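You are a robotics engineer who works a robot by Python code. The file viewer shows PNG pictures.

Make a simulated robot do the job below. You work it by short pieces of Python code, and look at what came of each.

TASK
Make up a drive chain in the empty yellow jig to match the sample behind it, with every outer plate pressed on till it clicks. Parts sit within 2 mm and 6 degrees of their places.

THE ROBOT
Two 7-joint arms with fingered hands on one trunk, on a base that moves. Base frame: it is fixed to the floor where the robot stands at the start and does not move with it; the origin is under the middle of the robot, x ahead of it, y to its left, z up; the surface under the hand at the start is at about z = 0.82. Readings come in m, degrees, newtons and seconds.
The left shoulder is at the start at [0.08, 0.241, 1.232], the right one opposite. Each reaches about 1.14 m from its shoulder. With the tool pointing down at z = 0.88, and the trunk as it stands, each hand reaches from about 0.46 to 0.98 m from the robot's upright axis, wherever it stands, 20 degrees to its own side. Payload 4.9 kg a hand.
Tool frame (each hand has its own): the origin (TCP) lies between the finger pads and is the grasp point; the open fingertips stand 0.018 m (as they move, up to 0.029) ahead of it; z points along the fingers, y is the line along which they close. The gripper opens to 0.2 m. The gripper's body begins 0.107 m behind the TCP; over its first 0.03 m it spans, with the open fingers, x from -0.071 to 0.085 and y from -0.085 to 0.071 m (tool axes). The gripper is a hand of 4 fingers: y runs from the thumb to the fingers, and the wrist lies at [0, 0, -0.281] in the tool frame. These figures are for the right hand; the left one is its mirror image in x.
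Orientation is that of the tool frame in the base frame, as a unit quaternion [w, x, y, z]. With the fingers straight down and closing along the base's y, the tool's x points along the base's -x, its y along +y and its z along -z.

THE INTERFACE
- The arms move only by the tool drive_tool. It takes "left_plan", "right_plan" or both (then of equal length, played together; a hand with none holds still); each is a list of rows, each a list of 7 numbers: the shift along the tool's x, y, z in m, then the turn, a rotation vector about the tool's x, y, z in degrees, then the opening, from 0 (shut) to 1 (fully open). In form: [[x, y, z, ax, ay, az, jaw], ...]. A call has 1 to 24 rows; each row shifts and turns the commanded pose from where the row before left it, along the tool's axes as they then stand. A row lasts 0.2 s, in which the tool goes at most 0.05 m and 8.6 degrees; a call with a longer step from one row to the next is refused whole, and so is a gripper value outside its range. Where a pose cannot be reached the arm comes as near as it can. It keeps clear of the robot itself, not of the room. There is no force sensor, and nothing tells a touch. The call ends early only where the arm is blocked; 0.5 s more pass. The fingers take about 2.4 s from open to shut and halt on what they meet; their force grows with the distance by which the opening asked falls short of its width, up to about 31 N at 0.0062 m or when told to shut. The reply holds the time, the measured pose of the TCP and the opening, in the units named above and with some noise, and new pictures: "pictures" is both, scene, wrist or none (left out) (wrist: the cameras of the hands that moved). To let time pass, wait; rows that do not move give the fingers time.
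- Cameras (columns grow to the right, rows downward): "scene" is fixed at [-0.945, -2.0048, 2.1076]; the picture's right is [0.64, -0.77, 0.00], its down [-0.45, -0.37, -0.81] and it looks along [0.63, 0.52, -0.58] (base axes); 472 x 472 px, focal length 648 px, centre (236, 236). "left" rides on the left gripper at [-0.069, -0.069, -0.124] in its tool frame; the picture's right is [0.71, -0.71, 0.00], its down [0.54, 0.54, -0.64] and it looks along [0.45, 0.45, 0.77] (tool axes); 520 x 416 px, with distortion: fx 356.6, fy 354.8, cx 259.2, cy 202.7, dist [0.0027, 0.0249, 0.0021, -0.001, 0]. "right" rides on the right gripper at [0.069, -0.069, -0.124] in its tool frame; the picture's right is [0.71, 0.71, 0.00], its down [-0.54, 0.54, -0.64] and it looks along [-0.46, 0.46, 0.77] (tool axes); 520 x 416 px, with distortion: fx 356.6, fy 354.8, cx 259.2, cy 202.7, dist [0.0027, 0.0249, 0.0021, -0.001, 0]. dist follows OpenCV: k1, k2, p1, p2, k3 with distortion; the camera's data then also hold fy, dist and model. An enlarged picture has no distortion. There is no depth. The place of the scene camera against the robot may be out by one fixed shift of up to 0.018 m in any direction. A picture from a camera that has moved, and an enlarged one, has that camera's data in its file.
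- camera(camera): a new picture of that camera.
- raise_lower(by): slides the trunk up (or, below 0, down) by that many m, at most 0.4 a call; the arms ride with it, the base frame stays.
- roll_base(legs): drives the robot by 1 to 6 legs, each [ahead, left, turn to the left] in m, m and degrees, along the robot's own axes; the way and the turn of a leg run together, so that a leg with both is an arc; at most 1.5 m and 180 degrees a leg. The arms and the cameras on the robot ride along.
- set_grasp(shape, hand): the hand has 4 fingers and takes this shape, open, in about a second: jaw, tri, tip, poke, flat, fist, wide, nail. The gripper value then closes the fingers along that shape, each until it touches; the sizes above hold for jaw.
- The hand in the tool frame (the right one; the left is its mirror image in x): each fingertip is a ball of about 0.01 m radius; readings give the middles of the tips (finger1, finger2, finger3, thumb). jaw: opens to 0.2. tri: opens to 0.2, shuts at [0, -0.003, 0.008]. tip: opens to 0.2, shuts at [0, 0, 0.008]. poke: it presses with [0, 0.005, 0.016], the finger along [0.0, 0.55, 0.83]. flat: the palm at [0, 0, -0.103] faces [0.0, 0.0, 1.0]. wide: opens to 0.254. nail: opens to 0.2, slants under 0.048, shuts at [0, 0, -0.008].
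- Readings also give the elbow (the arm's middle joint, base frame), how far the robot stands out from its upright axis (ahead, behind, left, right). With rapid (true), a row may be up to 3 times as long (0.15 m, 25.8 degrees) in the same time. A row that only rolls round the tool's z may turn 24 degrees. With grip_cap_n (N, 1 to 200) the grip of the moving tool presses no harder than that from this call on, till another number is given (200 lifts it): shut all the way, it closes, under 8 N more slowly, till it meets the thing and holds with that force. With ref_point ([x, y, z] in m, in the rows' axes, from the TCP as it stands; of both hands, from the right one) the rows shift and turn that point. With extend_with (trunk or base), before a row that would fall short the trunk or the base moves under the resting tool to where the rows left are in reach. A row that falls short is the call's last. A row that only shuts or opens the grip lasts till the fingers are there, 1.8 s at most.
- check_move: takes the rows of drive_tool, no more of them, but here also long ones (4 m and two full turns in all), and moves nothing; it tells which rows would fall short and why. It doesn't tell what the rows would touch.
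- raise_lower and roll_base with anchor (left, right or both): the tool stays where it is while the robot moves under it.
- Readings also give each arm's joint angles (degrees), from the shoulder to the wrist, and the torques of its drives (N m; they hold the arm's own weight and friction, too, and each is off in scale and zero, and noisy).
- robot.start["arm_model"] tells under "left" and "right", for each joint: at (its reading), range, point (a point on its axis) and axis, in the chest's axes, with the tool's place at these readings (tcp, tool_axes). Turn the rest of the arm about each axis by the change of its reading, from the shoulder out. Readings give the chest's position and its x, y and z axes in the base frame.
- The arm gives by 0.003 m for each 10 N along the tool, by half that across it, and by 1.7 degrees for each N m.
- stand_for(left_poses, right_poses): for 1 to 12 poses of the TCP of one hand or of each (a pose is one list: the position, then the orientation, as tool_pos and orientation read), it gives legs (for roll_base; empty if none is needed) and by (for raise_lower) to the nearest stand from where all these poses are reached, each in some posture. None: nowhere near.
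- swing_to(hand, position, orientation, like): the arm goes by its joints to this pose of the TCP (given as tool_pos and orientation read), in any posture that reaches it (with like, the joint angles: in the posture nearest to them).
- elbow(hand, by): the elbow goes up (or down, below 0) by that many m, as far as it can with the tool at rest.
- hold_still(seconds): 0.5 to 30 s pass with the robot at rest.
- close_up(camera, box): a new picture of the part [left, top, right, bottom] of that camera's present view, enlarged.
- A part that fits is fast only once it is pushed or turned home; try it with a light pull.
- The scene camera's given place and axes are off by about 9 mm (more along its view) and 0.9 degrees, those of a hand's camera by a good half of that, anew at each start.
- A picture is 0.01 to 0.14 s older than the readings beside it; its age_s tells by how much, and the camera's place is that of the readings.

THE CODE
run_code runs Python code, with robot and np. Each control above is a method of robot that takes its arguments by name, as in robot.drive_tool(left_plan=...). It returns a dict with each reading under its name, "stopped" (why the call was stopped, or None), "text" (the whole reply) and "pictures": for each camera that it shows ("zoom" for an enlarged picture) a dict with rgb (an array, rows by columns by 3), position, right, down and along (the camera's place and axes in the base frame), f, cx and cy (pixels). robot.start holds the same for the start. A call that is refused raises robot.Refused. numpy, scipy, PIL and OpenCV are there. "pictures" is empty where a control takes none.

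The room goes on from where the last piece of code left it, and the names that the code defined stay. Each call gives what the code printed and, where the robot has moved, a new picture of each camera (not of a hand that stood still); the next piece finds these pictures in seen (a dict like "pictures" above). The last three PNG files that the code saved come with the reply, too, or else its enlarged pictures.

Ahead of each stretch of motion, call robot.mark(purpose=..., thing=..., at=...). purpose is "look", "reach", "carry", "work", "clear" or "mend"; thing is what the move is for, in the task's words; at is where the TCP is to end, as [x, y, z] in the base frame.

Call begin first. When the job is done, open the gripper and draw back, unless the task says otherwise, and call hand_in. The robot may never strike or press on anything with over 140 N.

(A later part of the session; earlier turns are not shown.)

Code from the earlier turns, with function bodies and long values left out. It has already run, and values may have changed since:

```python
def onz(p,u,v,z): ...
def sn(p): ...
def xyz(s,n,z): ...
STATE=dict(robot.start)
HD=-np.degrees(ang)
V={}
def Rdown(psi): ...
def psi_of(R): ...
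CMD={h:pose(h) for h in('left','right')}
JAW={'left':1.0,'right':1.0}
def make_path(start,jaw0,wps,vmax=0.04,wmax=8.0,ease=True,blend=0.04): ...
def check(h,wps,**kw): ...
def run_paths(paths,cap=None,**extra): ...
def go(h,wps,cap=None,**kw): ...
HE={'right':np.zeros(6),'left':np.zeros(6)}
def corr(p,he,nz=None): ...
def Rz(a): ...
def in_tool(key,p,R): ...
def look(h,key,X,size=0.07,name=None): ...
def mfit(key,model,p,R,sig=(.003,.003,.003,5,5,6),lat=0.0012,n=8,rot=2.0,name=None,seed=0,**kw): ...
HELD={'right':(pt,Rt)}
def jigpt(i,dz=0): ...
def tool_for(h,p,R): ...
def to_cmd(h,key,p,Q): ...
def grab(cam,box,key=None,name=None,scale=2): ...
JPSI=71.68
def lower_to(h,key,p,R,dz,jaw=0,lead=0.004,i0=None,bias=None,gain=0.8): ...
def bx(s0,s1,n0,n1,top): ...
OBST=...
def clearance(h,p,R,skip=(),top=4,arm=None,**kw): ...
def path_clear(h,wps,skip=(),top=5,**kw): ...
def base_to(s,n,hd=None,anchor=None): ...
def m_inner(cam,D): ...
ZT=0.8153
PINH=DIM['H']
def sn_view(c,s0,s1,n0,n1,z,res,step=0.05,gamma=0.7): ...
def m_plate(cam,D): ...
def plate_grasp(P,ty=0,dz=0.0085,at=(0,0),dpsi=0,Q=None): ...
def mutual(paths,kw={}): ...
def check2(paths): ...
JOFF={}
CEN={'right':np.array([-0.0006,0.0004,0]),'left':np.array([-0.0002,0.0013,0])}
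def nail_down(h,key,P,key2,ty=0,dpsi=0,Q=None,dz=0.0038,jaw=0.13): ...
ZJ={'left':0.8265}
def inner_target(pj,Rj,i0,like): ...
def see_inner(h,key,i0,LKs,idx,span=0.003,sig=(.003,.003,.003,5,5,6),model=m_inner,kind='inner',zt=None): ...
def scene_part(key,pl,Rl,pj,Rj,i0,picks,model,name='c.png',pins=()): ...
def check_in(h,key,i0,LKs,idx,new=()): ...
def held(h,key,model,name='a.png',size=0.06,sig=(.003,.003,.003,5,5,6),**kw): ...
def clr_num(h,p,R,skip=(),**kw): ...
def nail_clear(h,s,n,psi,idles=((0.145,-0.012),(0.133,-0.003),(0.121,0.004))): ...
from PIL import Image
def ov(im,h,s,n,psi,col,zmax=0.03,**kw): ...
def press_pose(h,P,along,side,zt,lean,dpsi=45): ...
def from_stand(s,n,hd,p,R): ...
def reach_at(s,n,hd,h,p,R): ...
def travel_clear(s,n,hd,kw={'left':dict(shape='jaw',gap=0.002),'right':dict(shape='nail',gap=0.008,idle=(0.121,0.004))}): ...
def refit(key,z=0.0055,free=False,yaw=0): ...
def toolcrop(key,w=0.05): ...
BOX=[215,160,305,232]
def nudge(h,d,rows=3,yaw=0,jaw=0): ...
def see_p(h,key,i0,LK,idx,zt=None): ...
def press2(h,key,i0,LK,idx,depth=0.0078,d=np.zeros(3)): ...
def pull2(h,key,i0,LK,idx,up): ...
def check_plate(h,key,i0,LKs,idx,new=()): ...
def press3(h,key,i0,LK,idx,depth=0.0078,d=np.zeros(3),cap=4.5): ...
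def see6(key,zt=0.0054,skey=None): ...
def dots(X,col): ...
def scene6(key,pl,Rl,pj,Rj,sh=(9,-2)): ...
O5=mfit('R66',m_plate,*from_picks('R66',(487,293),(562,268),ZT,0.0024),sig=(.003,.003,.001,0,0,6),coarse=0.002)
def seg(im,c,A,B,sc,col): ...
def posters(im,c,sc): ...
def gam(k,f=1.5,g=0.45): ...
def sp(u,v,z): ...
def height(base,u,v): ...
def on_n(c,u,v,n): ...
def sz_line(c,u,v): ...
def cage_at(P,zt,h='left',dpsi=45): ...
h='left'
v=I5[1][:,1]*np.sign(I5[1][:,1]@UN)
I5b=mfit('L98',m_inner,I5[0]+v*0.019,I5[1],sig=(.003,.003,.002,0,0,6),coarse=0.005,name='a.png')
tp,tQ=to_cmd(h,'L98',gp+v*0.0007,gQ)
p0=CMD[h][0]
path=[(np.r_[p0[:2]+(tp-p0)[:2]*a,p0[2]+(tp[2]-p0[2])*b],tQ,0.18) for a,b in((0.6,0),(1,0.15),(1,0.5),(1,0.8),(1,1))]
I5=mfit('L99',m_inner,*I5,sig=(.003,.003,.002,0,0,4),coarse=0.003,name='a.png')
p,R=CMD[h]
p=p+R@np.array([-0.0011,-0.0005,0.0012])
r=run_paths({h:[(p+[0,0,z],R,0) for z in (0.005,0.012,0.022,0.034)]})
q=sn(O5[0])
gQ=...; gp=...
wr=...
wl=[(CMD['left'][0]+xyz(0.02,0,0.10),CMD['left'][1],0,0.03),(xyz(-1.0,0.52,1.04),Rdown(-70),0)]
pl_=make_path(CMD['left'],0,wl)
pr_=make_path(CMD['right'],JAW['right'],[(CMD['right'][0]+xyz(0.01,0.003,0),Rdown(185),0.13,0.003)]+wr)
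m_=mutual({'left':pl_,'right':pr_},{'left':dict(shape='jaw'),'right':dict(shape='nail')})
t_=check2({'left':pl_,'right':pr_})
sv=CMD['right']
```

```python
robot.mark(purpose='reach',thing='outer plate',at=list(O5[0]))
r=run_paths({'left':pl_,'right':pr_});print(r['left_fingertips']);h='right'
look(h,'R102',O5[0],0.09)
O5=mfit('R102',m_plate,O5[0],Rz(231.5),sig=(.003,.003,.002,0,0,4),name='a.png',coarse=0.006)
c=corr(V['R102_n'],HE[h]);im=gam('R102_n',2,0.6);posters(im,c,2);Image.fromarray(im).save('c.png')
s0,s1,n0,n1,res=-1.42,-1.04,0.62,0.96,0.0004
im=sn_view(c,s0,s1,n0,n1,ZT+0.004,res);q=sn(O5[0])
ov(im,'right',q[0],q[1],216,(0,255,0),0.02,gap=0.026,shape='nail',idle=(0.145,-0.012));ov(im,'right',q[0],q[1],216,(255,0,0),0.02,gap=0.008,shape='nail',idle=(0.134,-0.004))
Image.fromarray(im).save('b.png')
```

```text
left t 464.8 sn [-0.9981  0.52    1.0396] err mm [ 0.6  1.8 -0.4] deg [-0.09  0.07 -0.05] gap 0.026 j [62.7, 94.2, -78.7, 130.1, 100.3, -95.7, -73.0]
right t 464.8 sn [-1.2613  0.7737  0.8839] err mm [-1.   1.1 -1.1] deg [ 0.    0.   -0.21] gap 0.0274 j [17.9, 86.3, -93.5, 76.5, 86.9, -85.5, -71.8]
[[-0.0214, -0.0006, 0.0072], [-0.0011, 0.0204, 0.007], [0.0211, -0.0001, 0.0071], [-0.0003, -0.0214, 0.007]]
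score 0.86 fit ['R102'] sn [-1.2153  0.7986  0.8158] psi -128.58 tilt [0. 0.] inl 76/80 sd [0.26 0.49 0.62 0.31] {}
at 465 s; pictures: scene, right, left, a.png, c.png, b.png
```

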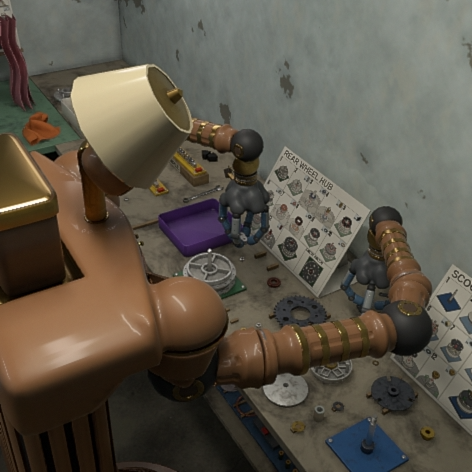

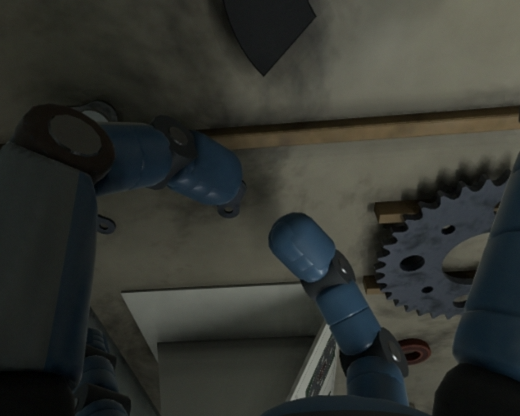

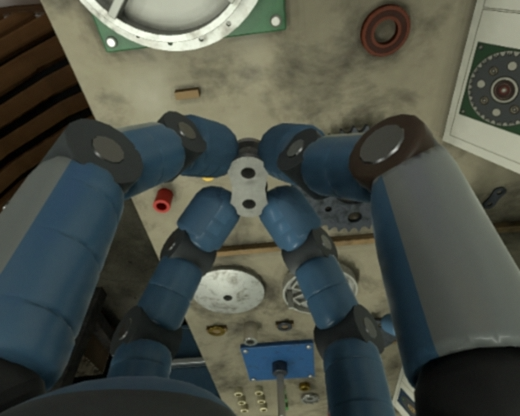

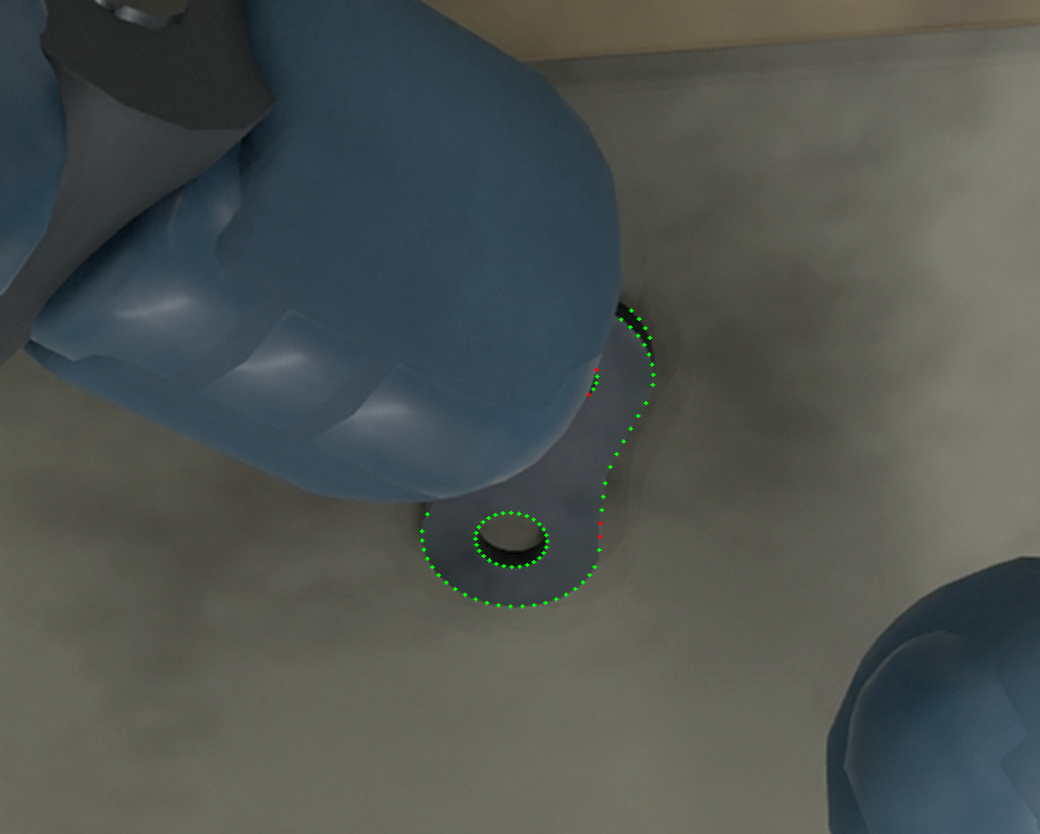

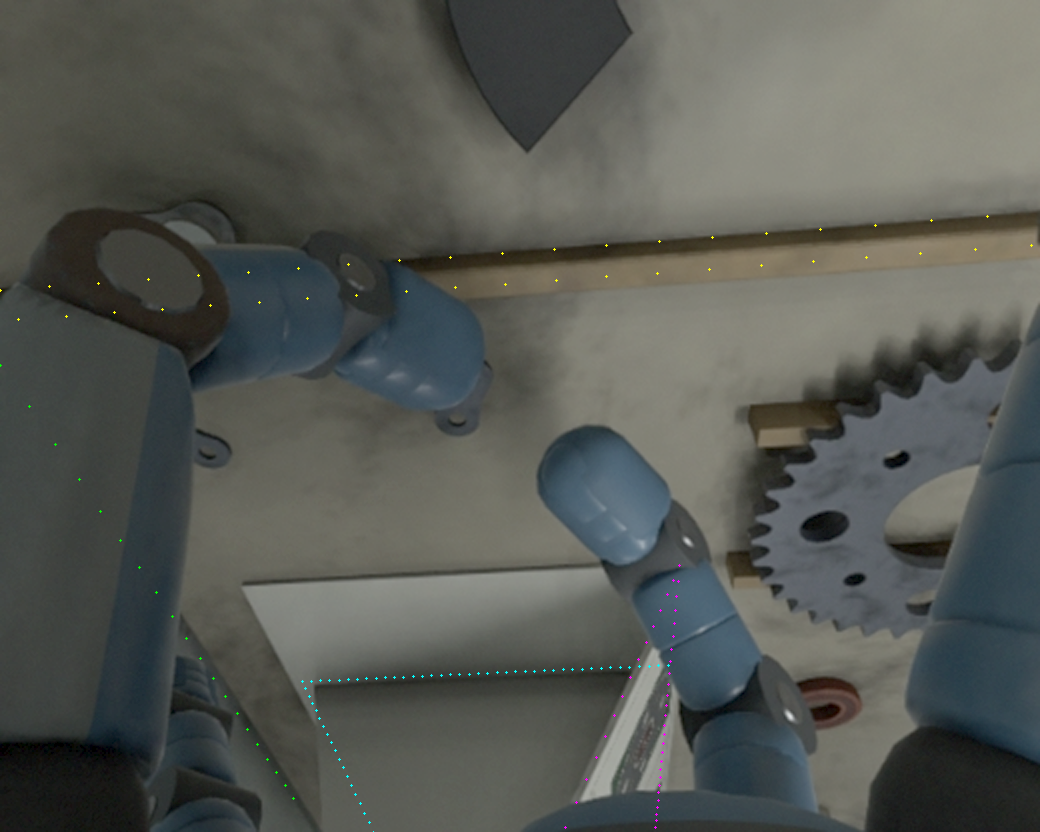

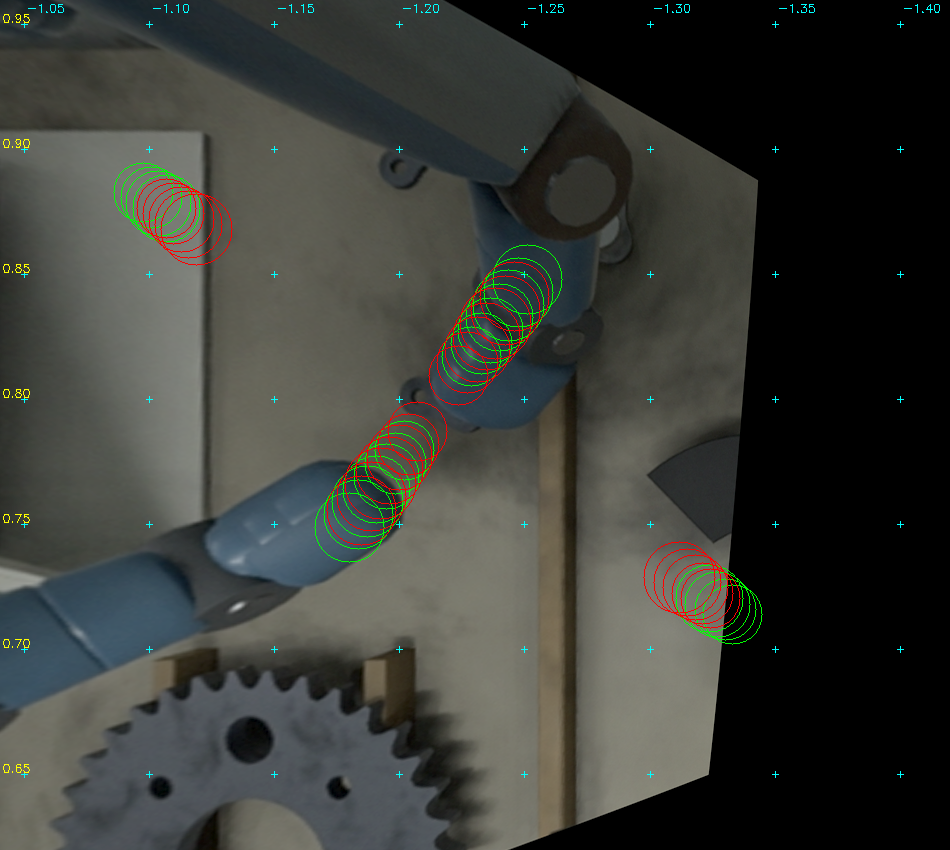

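```python
gp,gQ=plate_grasp(O5,dz=0.005,at=CEN[h][:2],dpsi=215.5-psi_of(O5[1]))
wr=[(xyz(-1.235,0.793,0.872),Rdown(212),0.13,0.014),(gp+[0,0,0.03],gQ,0.13,0.014),(gp+[0,0,0.014],gQ,0.13,0.01)]
print(path_clear(h,wr,shape='nail'))
r=go(h,wr)
look(h,'R103',O5[0],0.08)
O5=mfit('R103',m_plate,*O5,sig=(.003,.003,.002,0,0,4),name='a.png',coarse=0.004);print(np.round(in_tool('R103',*O5)[0]*1e3,2))
```

```text
8 rows; strip2 13 foot 13 rubber3 19 poster 32 sprocket 39
right t 466.9 sn [-1.2169  0.7979  0.8362] err mm [-1.  -0.6  1.4] deg [-0.29 -0.21  0.03] gap 0.0274 j [9.9, 82.7, -94.6, 64.9, 84.8, -82.6, -88.7]
score 0.86 fit ['R103'] sn [-1.2149  0.7982  0.8141] psi -128.48 tilt [0. 0.] inl 137/143 sd [0.03 0.15 0.2  0.14] {}
[-1.83  2.76 19.79]
at 467 s; pictures: scene, right, a.png
```

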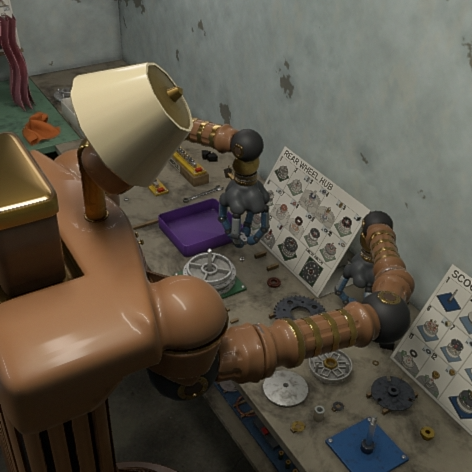

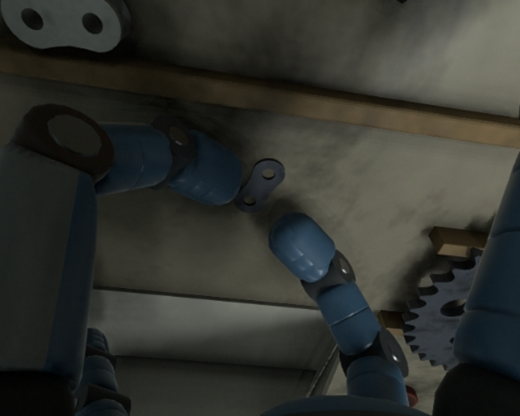

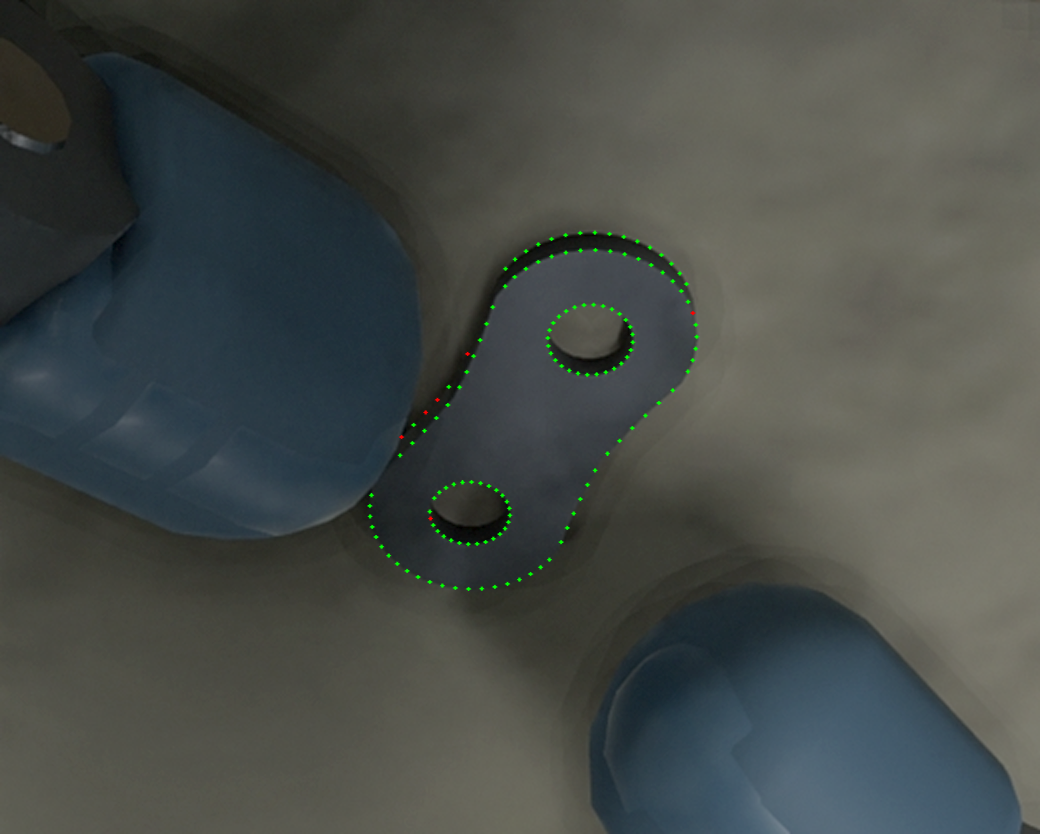

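```python
look(h,'R103i',xyz(-1.284,0.876,ZT+0.01),0.06)
O5b=nail_down(h,'R103',O5,'R104',dpsi=215.5-psi_of(O5[1]),dz=0.0050)
```

```text
right t 468.2 sn [-1.2141  0.7979  0.8215] err mm [ 0.2 -0.5  1.5] deg [-0.08 -0.03  0.04] gap 0.0274 j [9.3, 81.5, -94.6, 63.5, 84.4, -82.0, -89.4]
[[0.1439, -0.0003, -0.0123], [0.0003, 0.0226, -0.0081], [-0.1459, -0.0001, -0.0132], [-0.0004, -0.0231, -0.0086]]
score 0.84 fit ['R104'] sn [-1.2146  0.7995  0.8156] psi -128.49 tilt [0. 0.] inl 140/146 sd [0.03 0.13 0.17 0.11] {}
in tool [-0.3   1.53  5.05]
at 468 s; pictures: scene, right, a.png
```

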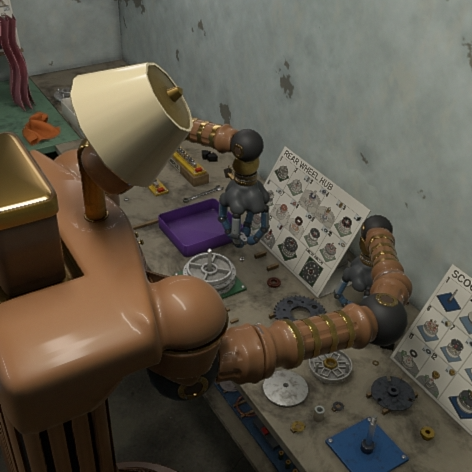

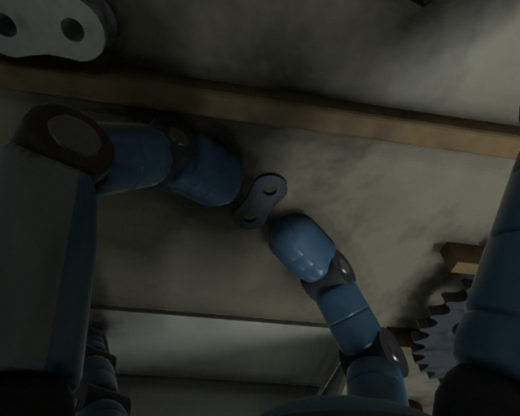

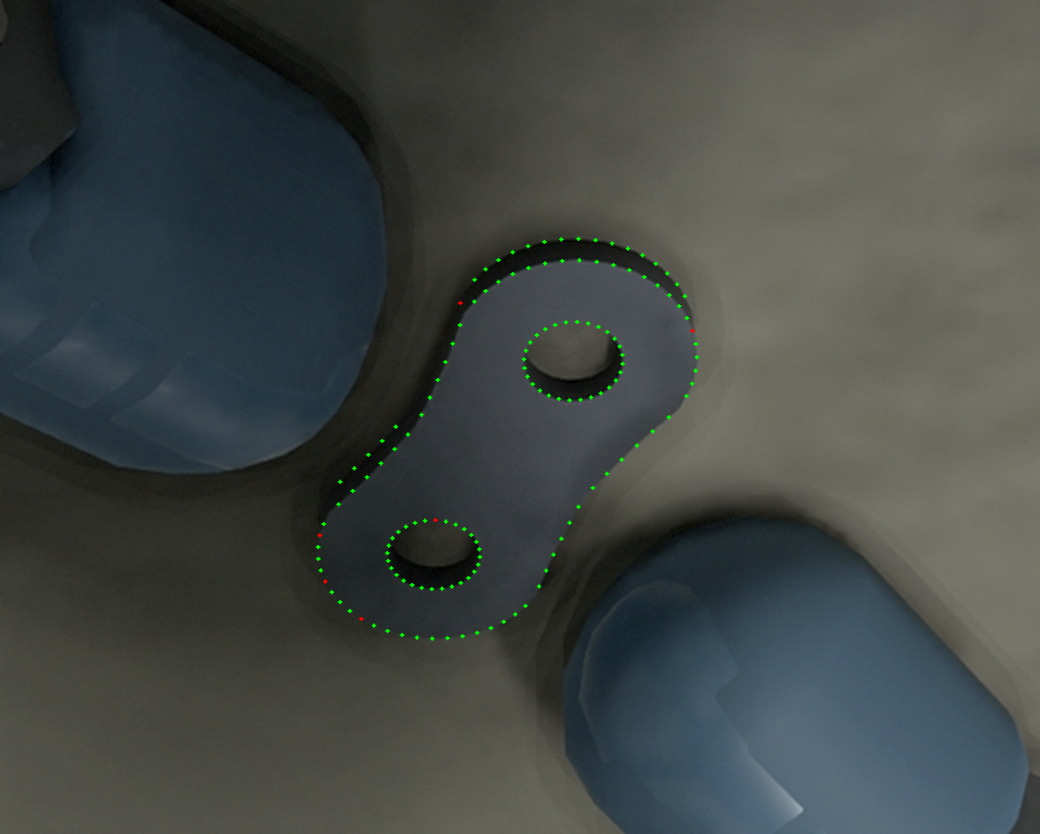

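```python
p,R=CMD[h];p=p+[0,0,0.0002];r=run_paths({h:[(p,R,0)]*7},cap=5);print(r[h+'_fingertips'])
robot.mark(purpose='carry',thing='outer plate',at=list(jigpt(9.5,0.025)))
r=run_paths({h:[(p+[0,0,z],R,0) for z in (0.005,0.012,0.02,0.028,0.036)]});print(r[h+'_fingertips'])
grab(h,BOX,'R105');refit('R105',free=True)
Image.fromarray(np.hstack([toolcrop('R105'),toolcrop('R79'),toolcrop('R74')])).save('a.png')
```

```text
right t 469.9 sn [-1.2145  0.798   0.8233] err mm [ 0.2 -1.   3.1] deg [-0.22  0.05  0.04] gap 0.0092 j [9.3, 81.6, -94.5, 63.4, 84.5, -82.2, -89.4]
[[0.135, 0.0004, -0.0044], [0.0003, 0.0155, -0.0081], [-0.1398, -0.0003, -0.0073], [0.0001, -0.0141, -0.0081]]
right t 471.4 sn [-1.2128  0.7982  0.8568] err mm [0.9 0.6 0.6] deg [-0.08 -0.03  0.04] gap 0.0092 j [9.8, 84.3, -93.8, 65.0, 86.4, -83.9, -88.7]
[[0.1258, 0.0004, 0.0023], [0.0003, 0.0155, -0.0081], [-0.121, -0.0004, 0.0041], [0.0001, -0.0141, -0.0081]]
R105 score 0.89 [-0.31  0.3   5.55] up [ 0.002  0.01  -1.   ] tool z axis [ 0.002 -0.003 -1.   ]
at 471 s; pictures: scene, right, a.png
```

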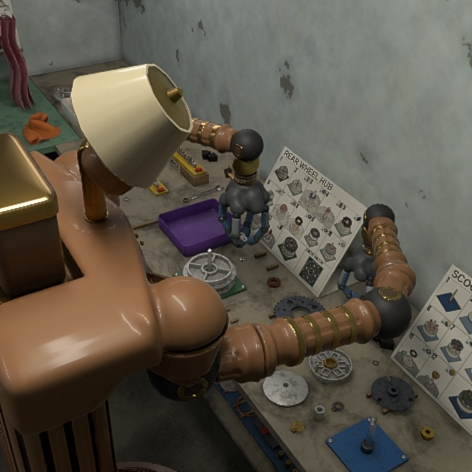

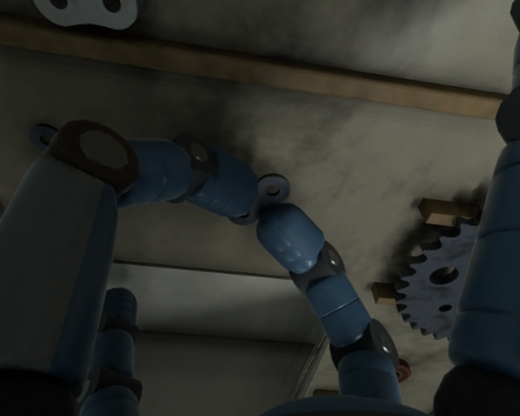

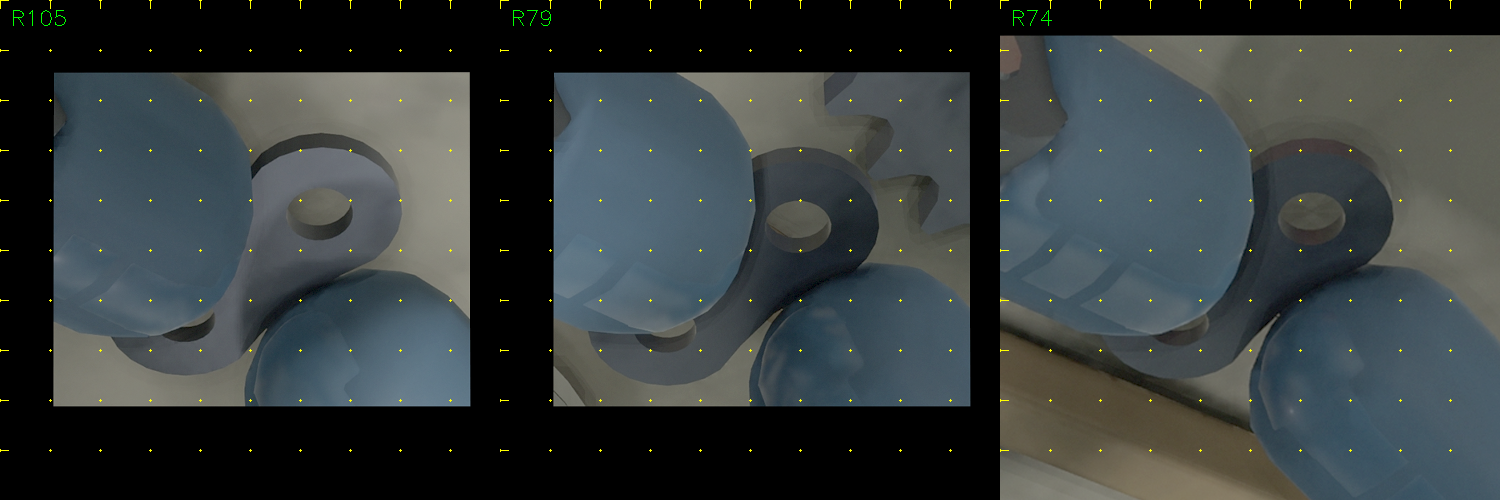

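```python
HELD[h]=(np.array([-0.0004,0.0003,0.0056]),np.diag([1.,-1,-1]))
wr=[(xyz(-1.235,0.793,0.877),Rdown(211),0,0.01),(xyz(-1.258,0.765,0.895),Rdown(204),0,0.012),(xyz(-1.27,0.68,0.905),Rdown(212),0,0.015),(xyz(-1.277,0.603,0.905),Rdown(251.5),0,0.015)]
print(path_clear(h,wr,shape='nail',idle=(0.121,0.004)),check(h,wr,wmax=4)[:30],mutual({h:make_path(CMD[h],0,wr)},{'left':dict(shape='jaw'),'right':dict(shape='nail')}))
r=go(h,wr,wmax=4);print(r[h+'_fingertips'])
grab(h,BOX,'R106');refit('R106',free=True)
ST=(-0.41,0.002,HD)
travel_clear(*ST,kw={'left':dict(shape='jaw',gap=0.026),'right':dict(shape='nail',gap=0.008,idle=(0.121,0.004))})
```

```text
19 rows; rubber3 14 foot 21 wheel 22 poster 32 strip2 36 every row is in reach
right fi 0.15464206184107837
right t 476.6 sn [-1.277   0.6018  0.9052] err mm [-1.1  0.4  0.2] deg [-0.07  0.09 -0.05] gap 0.0094 j [29.3, 88.0, -94.7, 109.9, 86.3, -86.4, -99.5]
[[0.1206, -0.001, 0.0028], [0.0003, 0.0155, -0.0081], [-0.121, -0.0004, 0.0041], [0.0001, -0.0141, -0.0081]]
R106 score 0.86 [-0.21 -0.05  5.37] up [-0.001 -0.002 -1.   ] tool z axis [-0.005 -0.004 -1.   ]
left axle 64 hub 131 purple 151 jig pins 170
right hub 20 purple 21 wheel 23 poster leg 38
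at 477 s; pictures: scene, right, 1472_zoom.png
```

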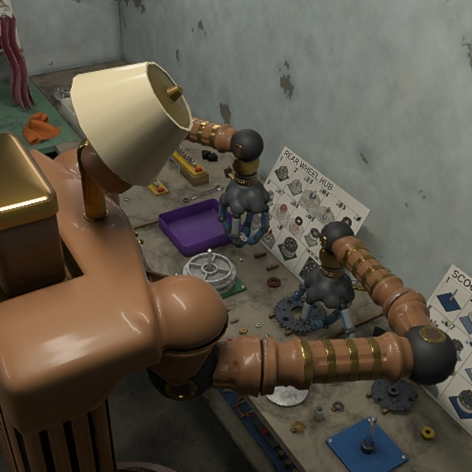

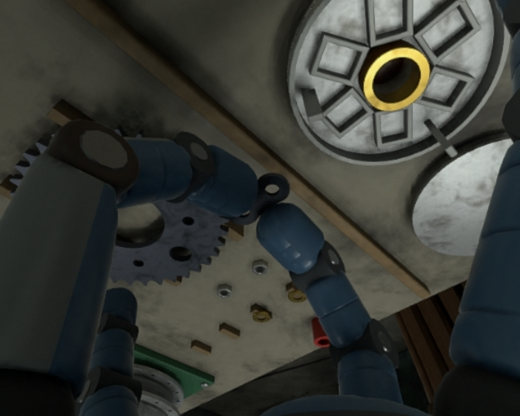

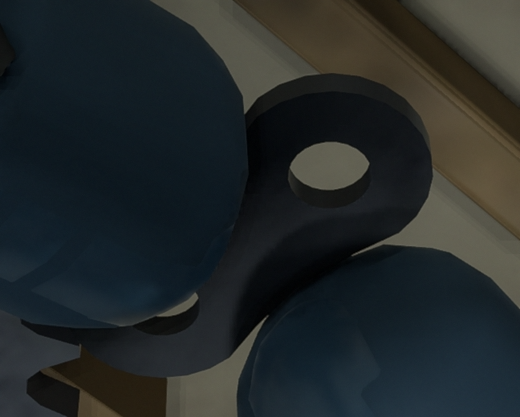

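```python
r=base_to(*ST);print(r['stopped'],r['right_finger_gap'],r['right_fingertips'],r['left_finger_gap'])
print(sn(CMD['right'][0]),psi_of(CMD['right'][1]),sn(CMD['left'][0]),psi_of(CMD['left'][1]))
grab('right',BOX,'R107');refit('R107',free=True)
for hh,k in(('left','L101_n'),('right','R107_n')):
    c=robot.camera(camera=hh)['pictures'][hh];c['state']=dict(STATE);V[k]=c
pl,Rl=held('left','L102',m_inner,size=0.07)
```

```text
leg [-0.004  0.837  0.583]
base [-0.414  0.002  0.   ] -18.2 t 481.2
None 0.0094 [[0.1206, -0.001, 0.0028], [0.0003, 0.0155, -0.0081], [-0.121, -0.0004, 0.0041], [0.0001, -0.0141, -0.0081]] 0.0268
[-0.43887098  0.60412982  0.90596991] -108.0939866030891 [-0.16046941  0.51652175  1.0398239 ] -69.6068751588608
R107 score 0.84 [-0.21 -0.03  5.4 ] up [-0.002 -0.002 -1.   ] tool z axis [-0.006 -0.003 -1.   ]
score 0.92 fit ['L102'] sn [-0.1604  0.5146  1.0205] psi -115.19 tilt [-0.2  0.7] inl 120/123 sd [0.14 0.14 0.18 0.23 0.45 0.12] {}
in tool mm [-1.64  0.86 19.19] yaw 45.6 up [-0.004  0.015 -1.   ] pin a top [-8.39 -5.63 -2.19]
at 481 s; pictures: scene, right, left, a.png
```

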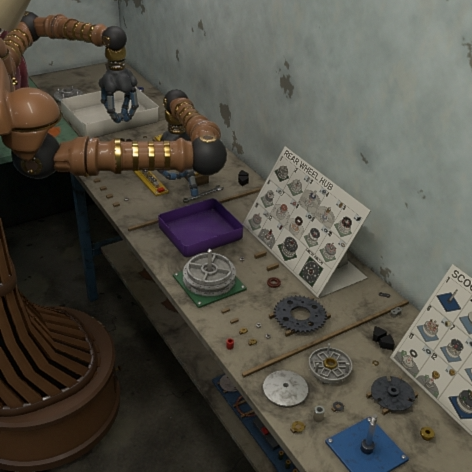

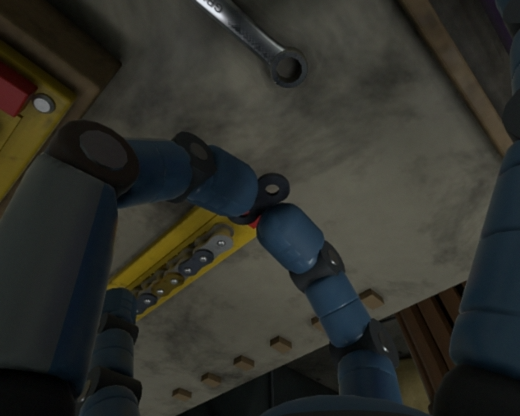

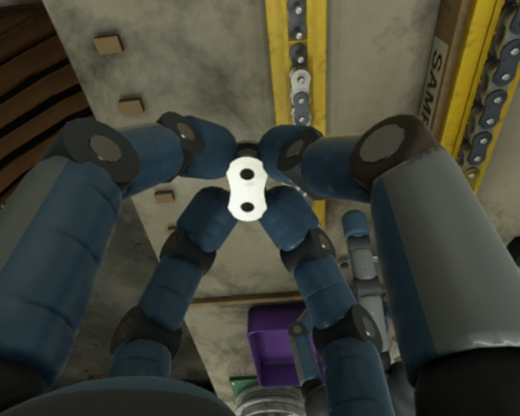

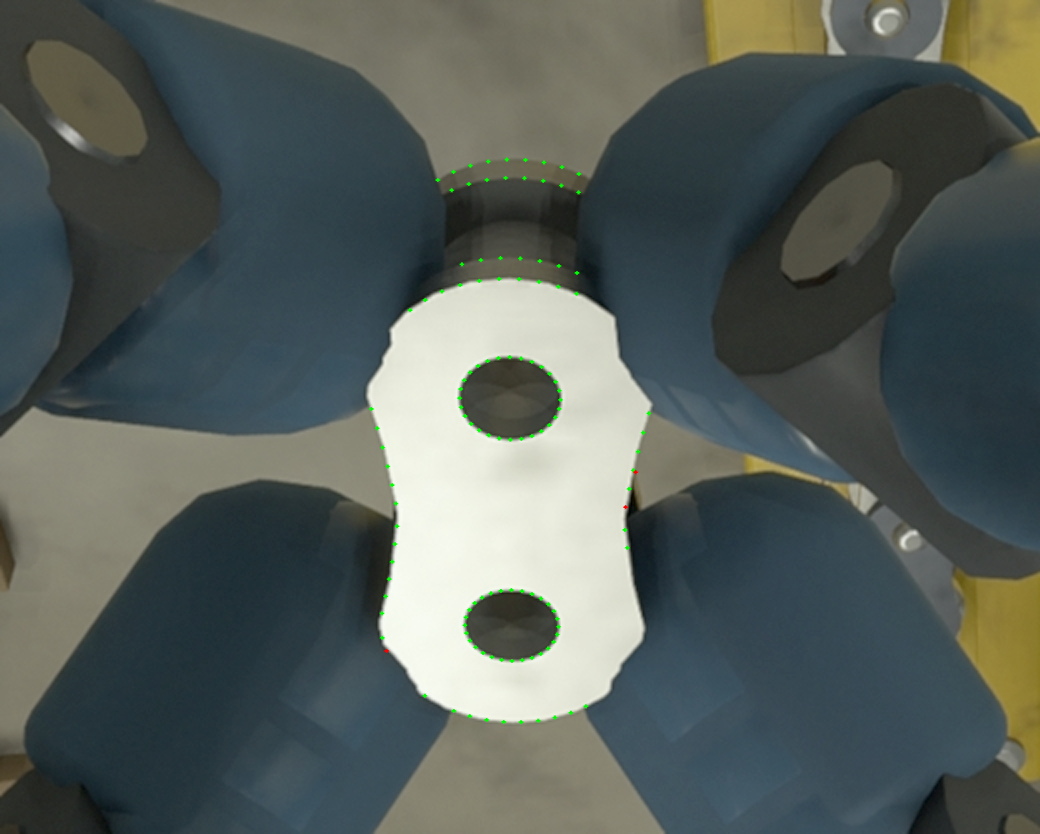

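```python
h='left';i0=10.5
c=corr(V['L101_n'],HE[h]);ds=[]
for i,uv in[(9,(301,81)),(8,(302,96)),(7,(302.5,111))]:
    q=onz(c,*uv,ZJ[h]+PINH);ds.append(sn(q-jigpt(i))[:2]);print(i,np.round(ds[-1]*1e3,1))
JOFF[h]=(xyz(*np.mean(ds,0),0)+JOFF[h])/2;print(sn(JOFF[h]))
pj=np.r_[(jigpt(i0)+JOFF[h])[:2],ZJ[h]];pt_,Rt_=inner_target(pj,Rz(JPSI+0.25),i0,Rl)
gp,gQ=tool_for(h,pt_+[0,0,0.012],Rt_)
wl=[(gp+[0,0,0.06],gQ,0,0.03),(gp,gQ,0,0.015)]
print(sn(gp),psi_of(gQ),path_clear(h,wl,shape='jaw'),mutual({h:make_path(CMD[h],0.13,[(a,b,0.13) for a,b,*_ in wl])},{'left':dict(shape='jaw'),'right':dict(shape='nail',idle=(0.13,0))}))
robot.mark(purpose='carry',thing='inner link',at=list(gp-[0,0,0.024]))
r=go(h,wl);print(r[h+'_fingertips'])
LK=[(12.8,.06),(8.2,.06),(5,.08)];IDX=(13,12,9,8,7,6,5,4)
pl,Rl,pj,Rj=see_inner(h,'L103',i0,LK,IDX,span=0.004)
```

```text
9 [ 2.1 -3.2]
8 [ 6.9 -2.7]
7 [11.  -2.6]
[ 0.00469087 -0.00313619  0.        ]
[-0.15532687  0.55851481  0.87794962] -60.71672540556109 10 rows; jig pins 7 jig 26 sample 92 sample chain 99 rubber0 107 0.08486728541883053
left t 483.9 sn [-0.1578  0.5589  0.8786] err mm [-0.4 -2.5  0.7] deg [ 0.05 -0.22  0.05] gap 0.0266 j [60.8, 84.3, -96.4, 123.5, 82.1, -87.7, -69.2]
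[[-0.0192, -0.0006, 0.0075], [0.0, 0.0195, 0.007], [0.0207, -0.0004, 0.0075], [0.0011, -0.0194, 0.0065]]
score 0.84 fit ['L103'] sn [-0.156   0.5568  0.8599] psi -106.14 tilt [-0.2  0.2] inl 124/126 sd [0.12 0.19 0.22 0.2  0.41 0.13] {}
in tool mm [-1.4   0.78 18.95] yaw 45.5 up [-0.004  0.017 -1.   ] pin a top [-8.15 -5.65 -2.45]
Traceback (most recent call last):
  File "code72", line 5, in m
    P,T,ok=base(cam,D);Ps=[P];Ts=[T];Ok=[ok];d=D['pd'];w=D['sw'];o=-i0*PT;e=0.0181
           ~~~~^^^^^^^
  File "code34", line 22, in m
    wall([c-PT,D['sw']],[c+PT,D['sw']],[0,1],8);wall([c-PT,-D['sw']],[c+PT,-D['sw']],[0,-1],8)
    ~~~~^^^^^^^^^^^^^^^^^^^^^^^^^^^^^^^^^^^^^^^
  File "code34", line 12, in wall
    add(a+[d],b+[d],n);mid=(np.array(a)+b)/2
    ~~~^^^^^^^^^^^^^^^
  File "code34", line 10, in add
    def add(a,b,n): p,t=seg(a,b,n);Ps.append(p);Ts.append(t)
                        ~~~^^^^^^^
TypeError: seg() missing 3 required positional arguments: 'B', 'sc', and 'col'
at 484 s; pictures: scene, left, a.png
```

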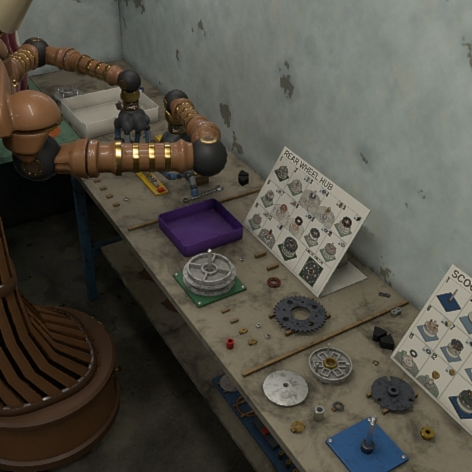

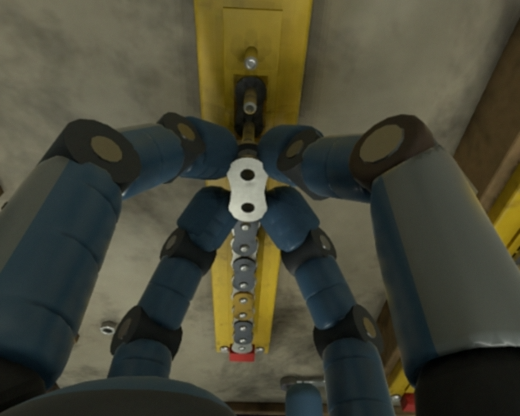

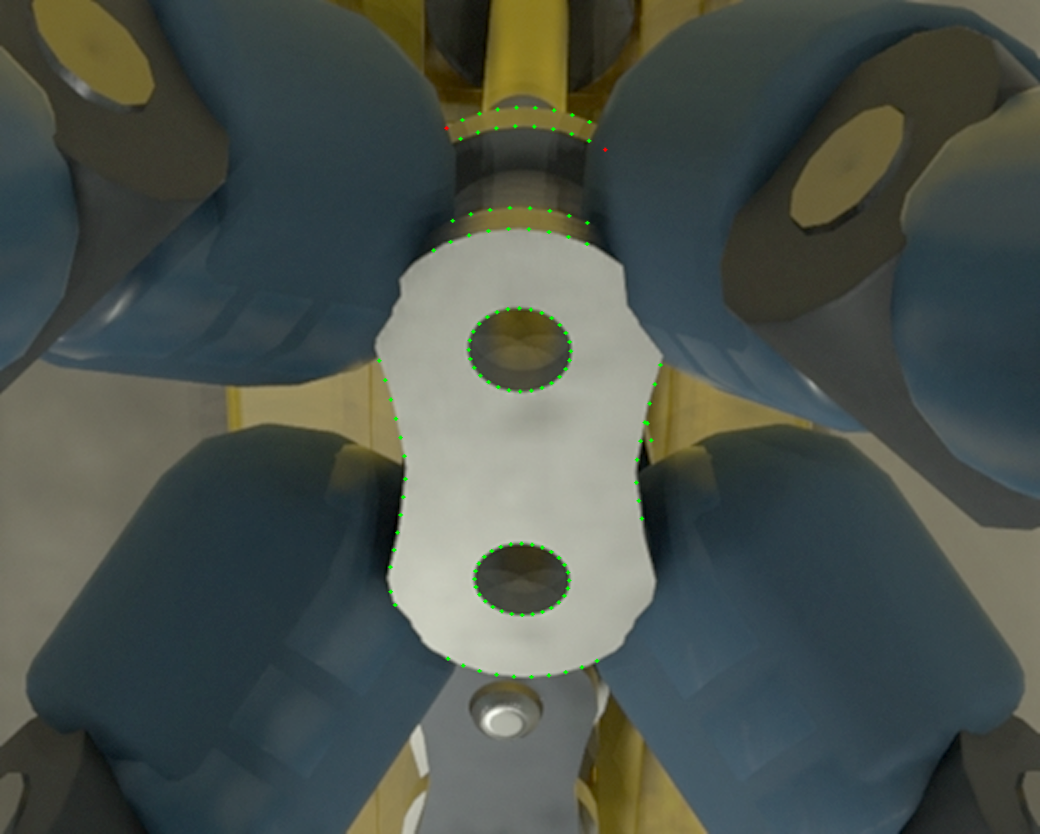

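```python
import linecache, ast
dseg=seg
defs={}
for fn,ent in linecache.cache.items():
    if fn.startswith('code') and len(ent)>2:
        src=''.join(ent[2])
        try: tree=ast.parse(src)
        except Exception: continue
        for nd in tree.body:
            if isinstance(nd,ast.FunctionDef): defs.setdefault(nd.name,[]).append((int(fn[4:]),ast.get_source_segment(src,nd)))
last=max(n for v_ in defs.values() for n,_ in v_)
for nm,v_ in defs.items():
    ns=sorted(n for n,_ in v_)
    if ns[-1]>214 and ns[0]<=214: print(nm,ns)
old=[s for n,s in sorted(defs['seg']) if n<=214][-1];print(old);exec(old)
def posters(im,c,sc):
    for sa,sb,(n0_,z0_),(n1_,z1_) in[(-1.122,-0.694,(0.719,0.816),(0.868,1.095)),(-1.85,-1.406,(0.742,0.816),(0.89,1.095))]:
        for A,B in[((sa,n0_,z0_),(sa,n1_,z1_)),((sb,n0_,z0_),(sb,n1_,z1_)),((sa,n0_,z0_),(sb,n0_,z0_)),((sa,n1_,z1_),(sb,n1_,z1_))]: dseg(im,c,A,B,sc,(255,0,255))
    dseg(im,c,(-1.6,0.9485,0.816),(-0.9,0.9485,0.816),sc,(0,255,0))
    for s_ in(-1.261,-1.272): dseg(im,c,(s_,0.37,0.8253),(s_,0.94,0.8253),sc,(255,255,0))
```

```text
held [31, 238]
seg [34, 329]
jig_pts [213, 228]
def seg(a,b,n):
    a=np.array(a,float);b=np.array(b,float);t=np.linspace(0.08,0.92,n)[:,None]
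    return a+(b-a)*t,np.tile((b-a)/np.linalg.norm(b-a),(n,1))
at 484 s; pictures: none, as the robot has not moved
```

```python
pl,Rl,pj,Rj=see_inner(h,'L103',i0,LK,IDX,span=0.004)
```

```text
score 0.85 fit ['L103'] sn [-0.156   0.5568  0.8599] psi -106.15 tilt [-0.2  0.2] inl 122/123 sd [0.11 0.19 0.22 0.18 0.37 0.13] {}
in tool mm [-1.39  0.77 18.93] yaw 45.5 up [-0.004  0.017 -1.   ] pin a top [-8.16 -5.65 -2.47]
edges minus pins [ 0.22 -0.04  0.78] -0.00
[(13, -0.02, -0.02), (9, 0.08, 0.89), (8, 0.53, 0.28), (7, 0.21, 0.3), (6, -0.05, -0.05), (5, -0.06, 0.01), (4, -0.06, -0.18)] move [0.05 0.01 0.03]
[-0.156   0.556   0.8268] held minus target mm [ 0.87 -0.69 12.57] yaw 0.14
tilt [-0.2  0.2] offset [-3.73  3.54 -1.19]
at 484 s; pictures: a.png, b.png
```

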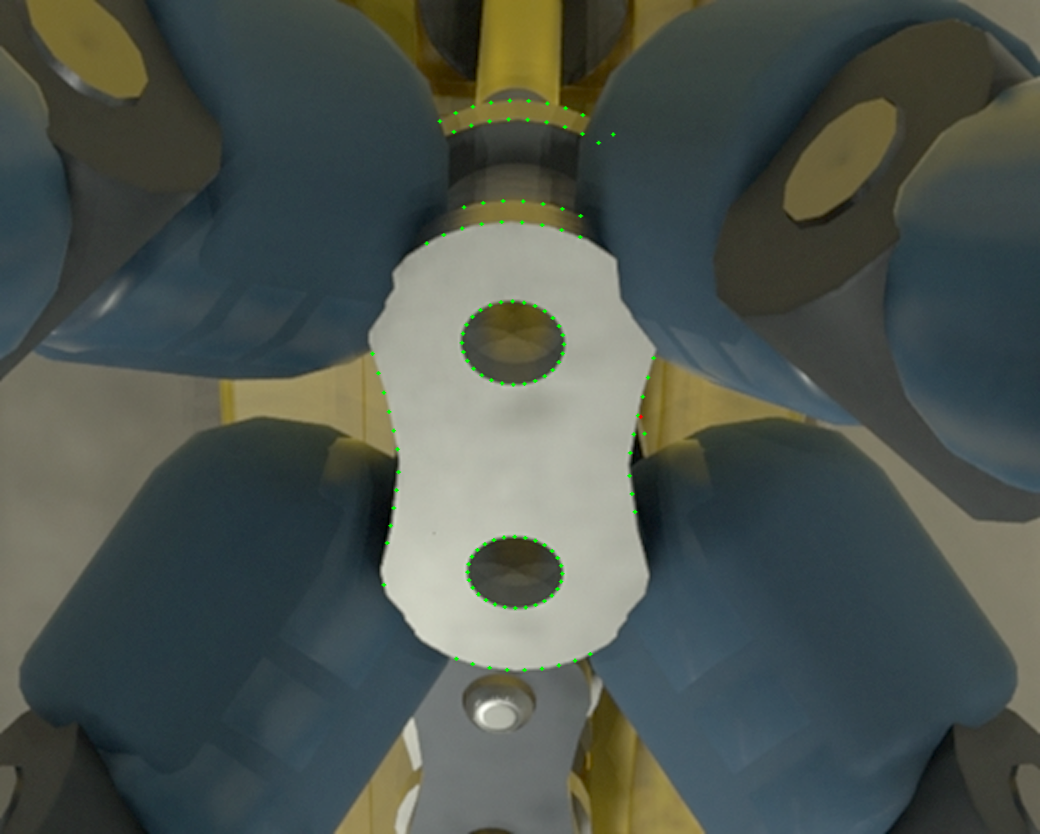

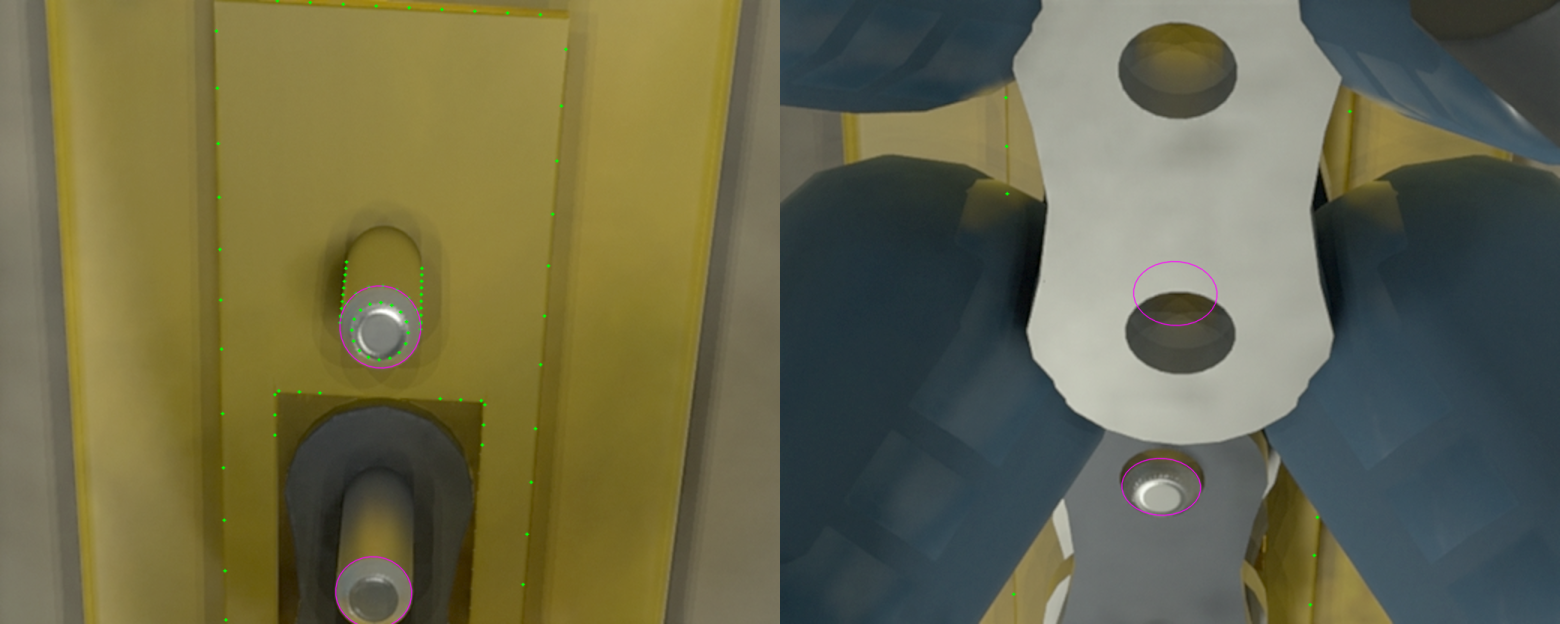

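```python
pt_,Rt_=inner_target(pj,Rj,i0,Rl)
r=lower_to(h,'L103',pt_,Rt_,0.0014);print(r[h+'_fingertips'])
LK=[(12.5,.06),(7.6,.06),(4.5,.08)];IDX=(13,12,8,7,6,5,4,3)
pl,Rl,pj,Rj=see_inner(h,'L104',i0,LK,IDX,span=0.002)
```

```text
left t 485.2 sn [-0.158   0.5592  0.8681] err mm [ 0.6 -2.1  1.3] deg [-0.01  0.04  0.19] gap 0.0265 j [61.0, 83.4, -97.2, 123.1, 81.5, -87.2, -69.7]
[[-0.0192, -0.0006, 0.0075], [0.0, 0.0195, 0.007], [0.0207, -0.0004, 0.0075], [0.0011, -0.0194, 0.0065]]
score 0.79 fit ['L104'] sn [-0.1559  0.5554  0.8481] psi -106.24 tilt [-0.1 -0.1] inl 124/126 sd [0.14 0.2  0.24 0.21 0.47 0.13] {}
in tool mm [-1.46  0.7  18.93] yaw 45.5 up [ 0.    0.02 -1.  ] pin a top [-8.13 -5.66 -2.52]
edges minus pins [ 0.29 -0.02  0.8 ] -0.01
[(13, 0.02, -0.01), (12, -0.06, 0.03), (8, -0.05, -0.0), (7, -0.07, 0.06), (6, -0.04, -0.05), (5, 0.06, 0.05), (4, 0.13, 0.01), (3, -0.02, -0.09)] move [-0.   -0.01 -0.02]
[-0.156   0.555   0.8246] held minus target mm [ 0.98 -0.39  2.95] yaw 0.09
tilt [-0.1 -0.1] offset [-2.78  3.93  0.36]
at 485 s; pictures: scene, left, a.png, b.png
```

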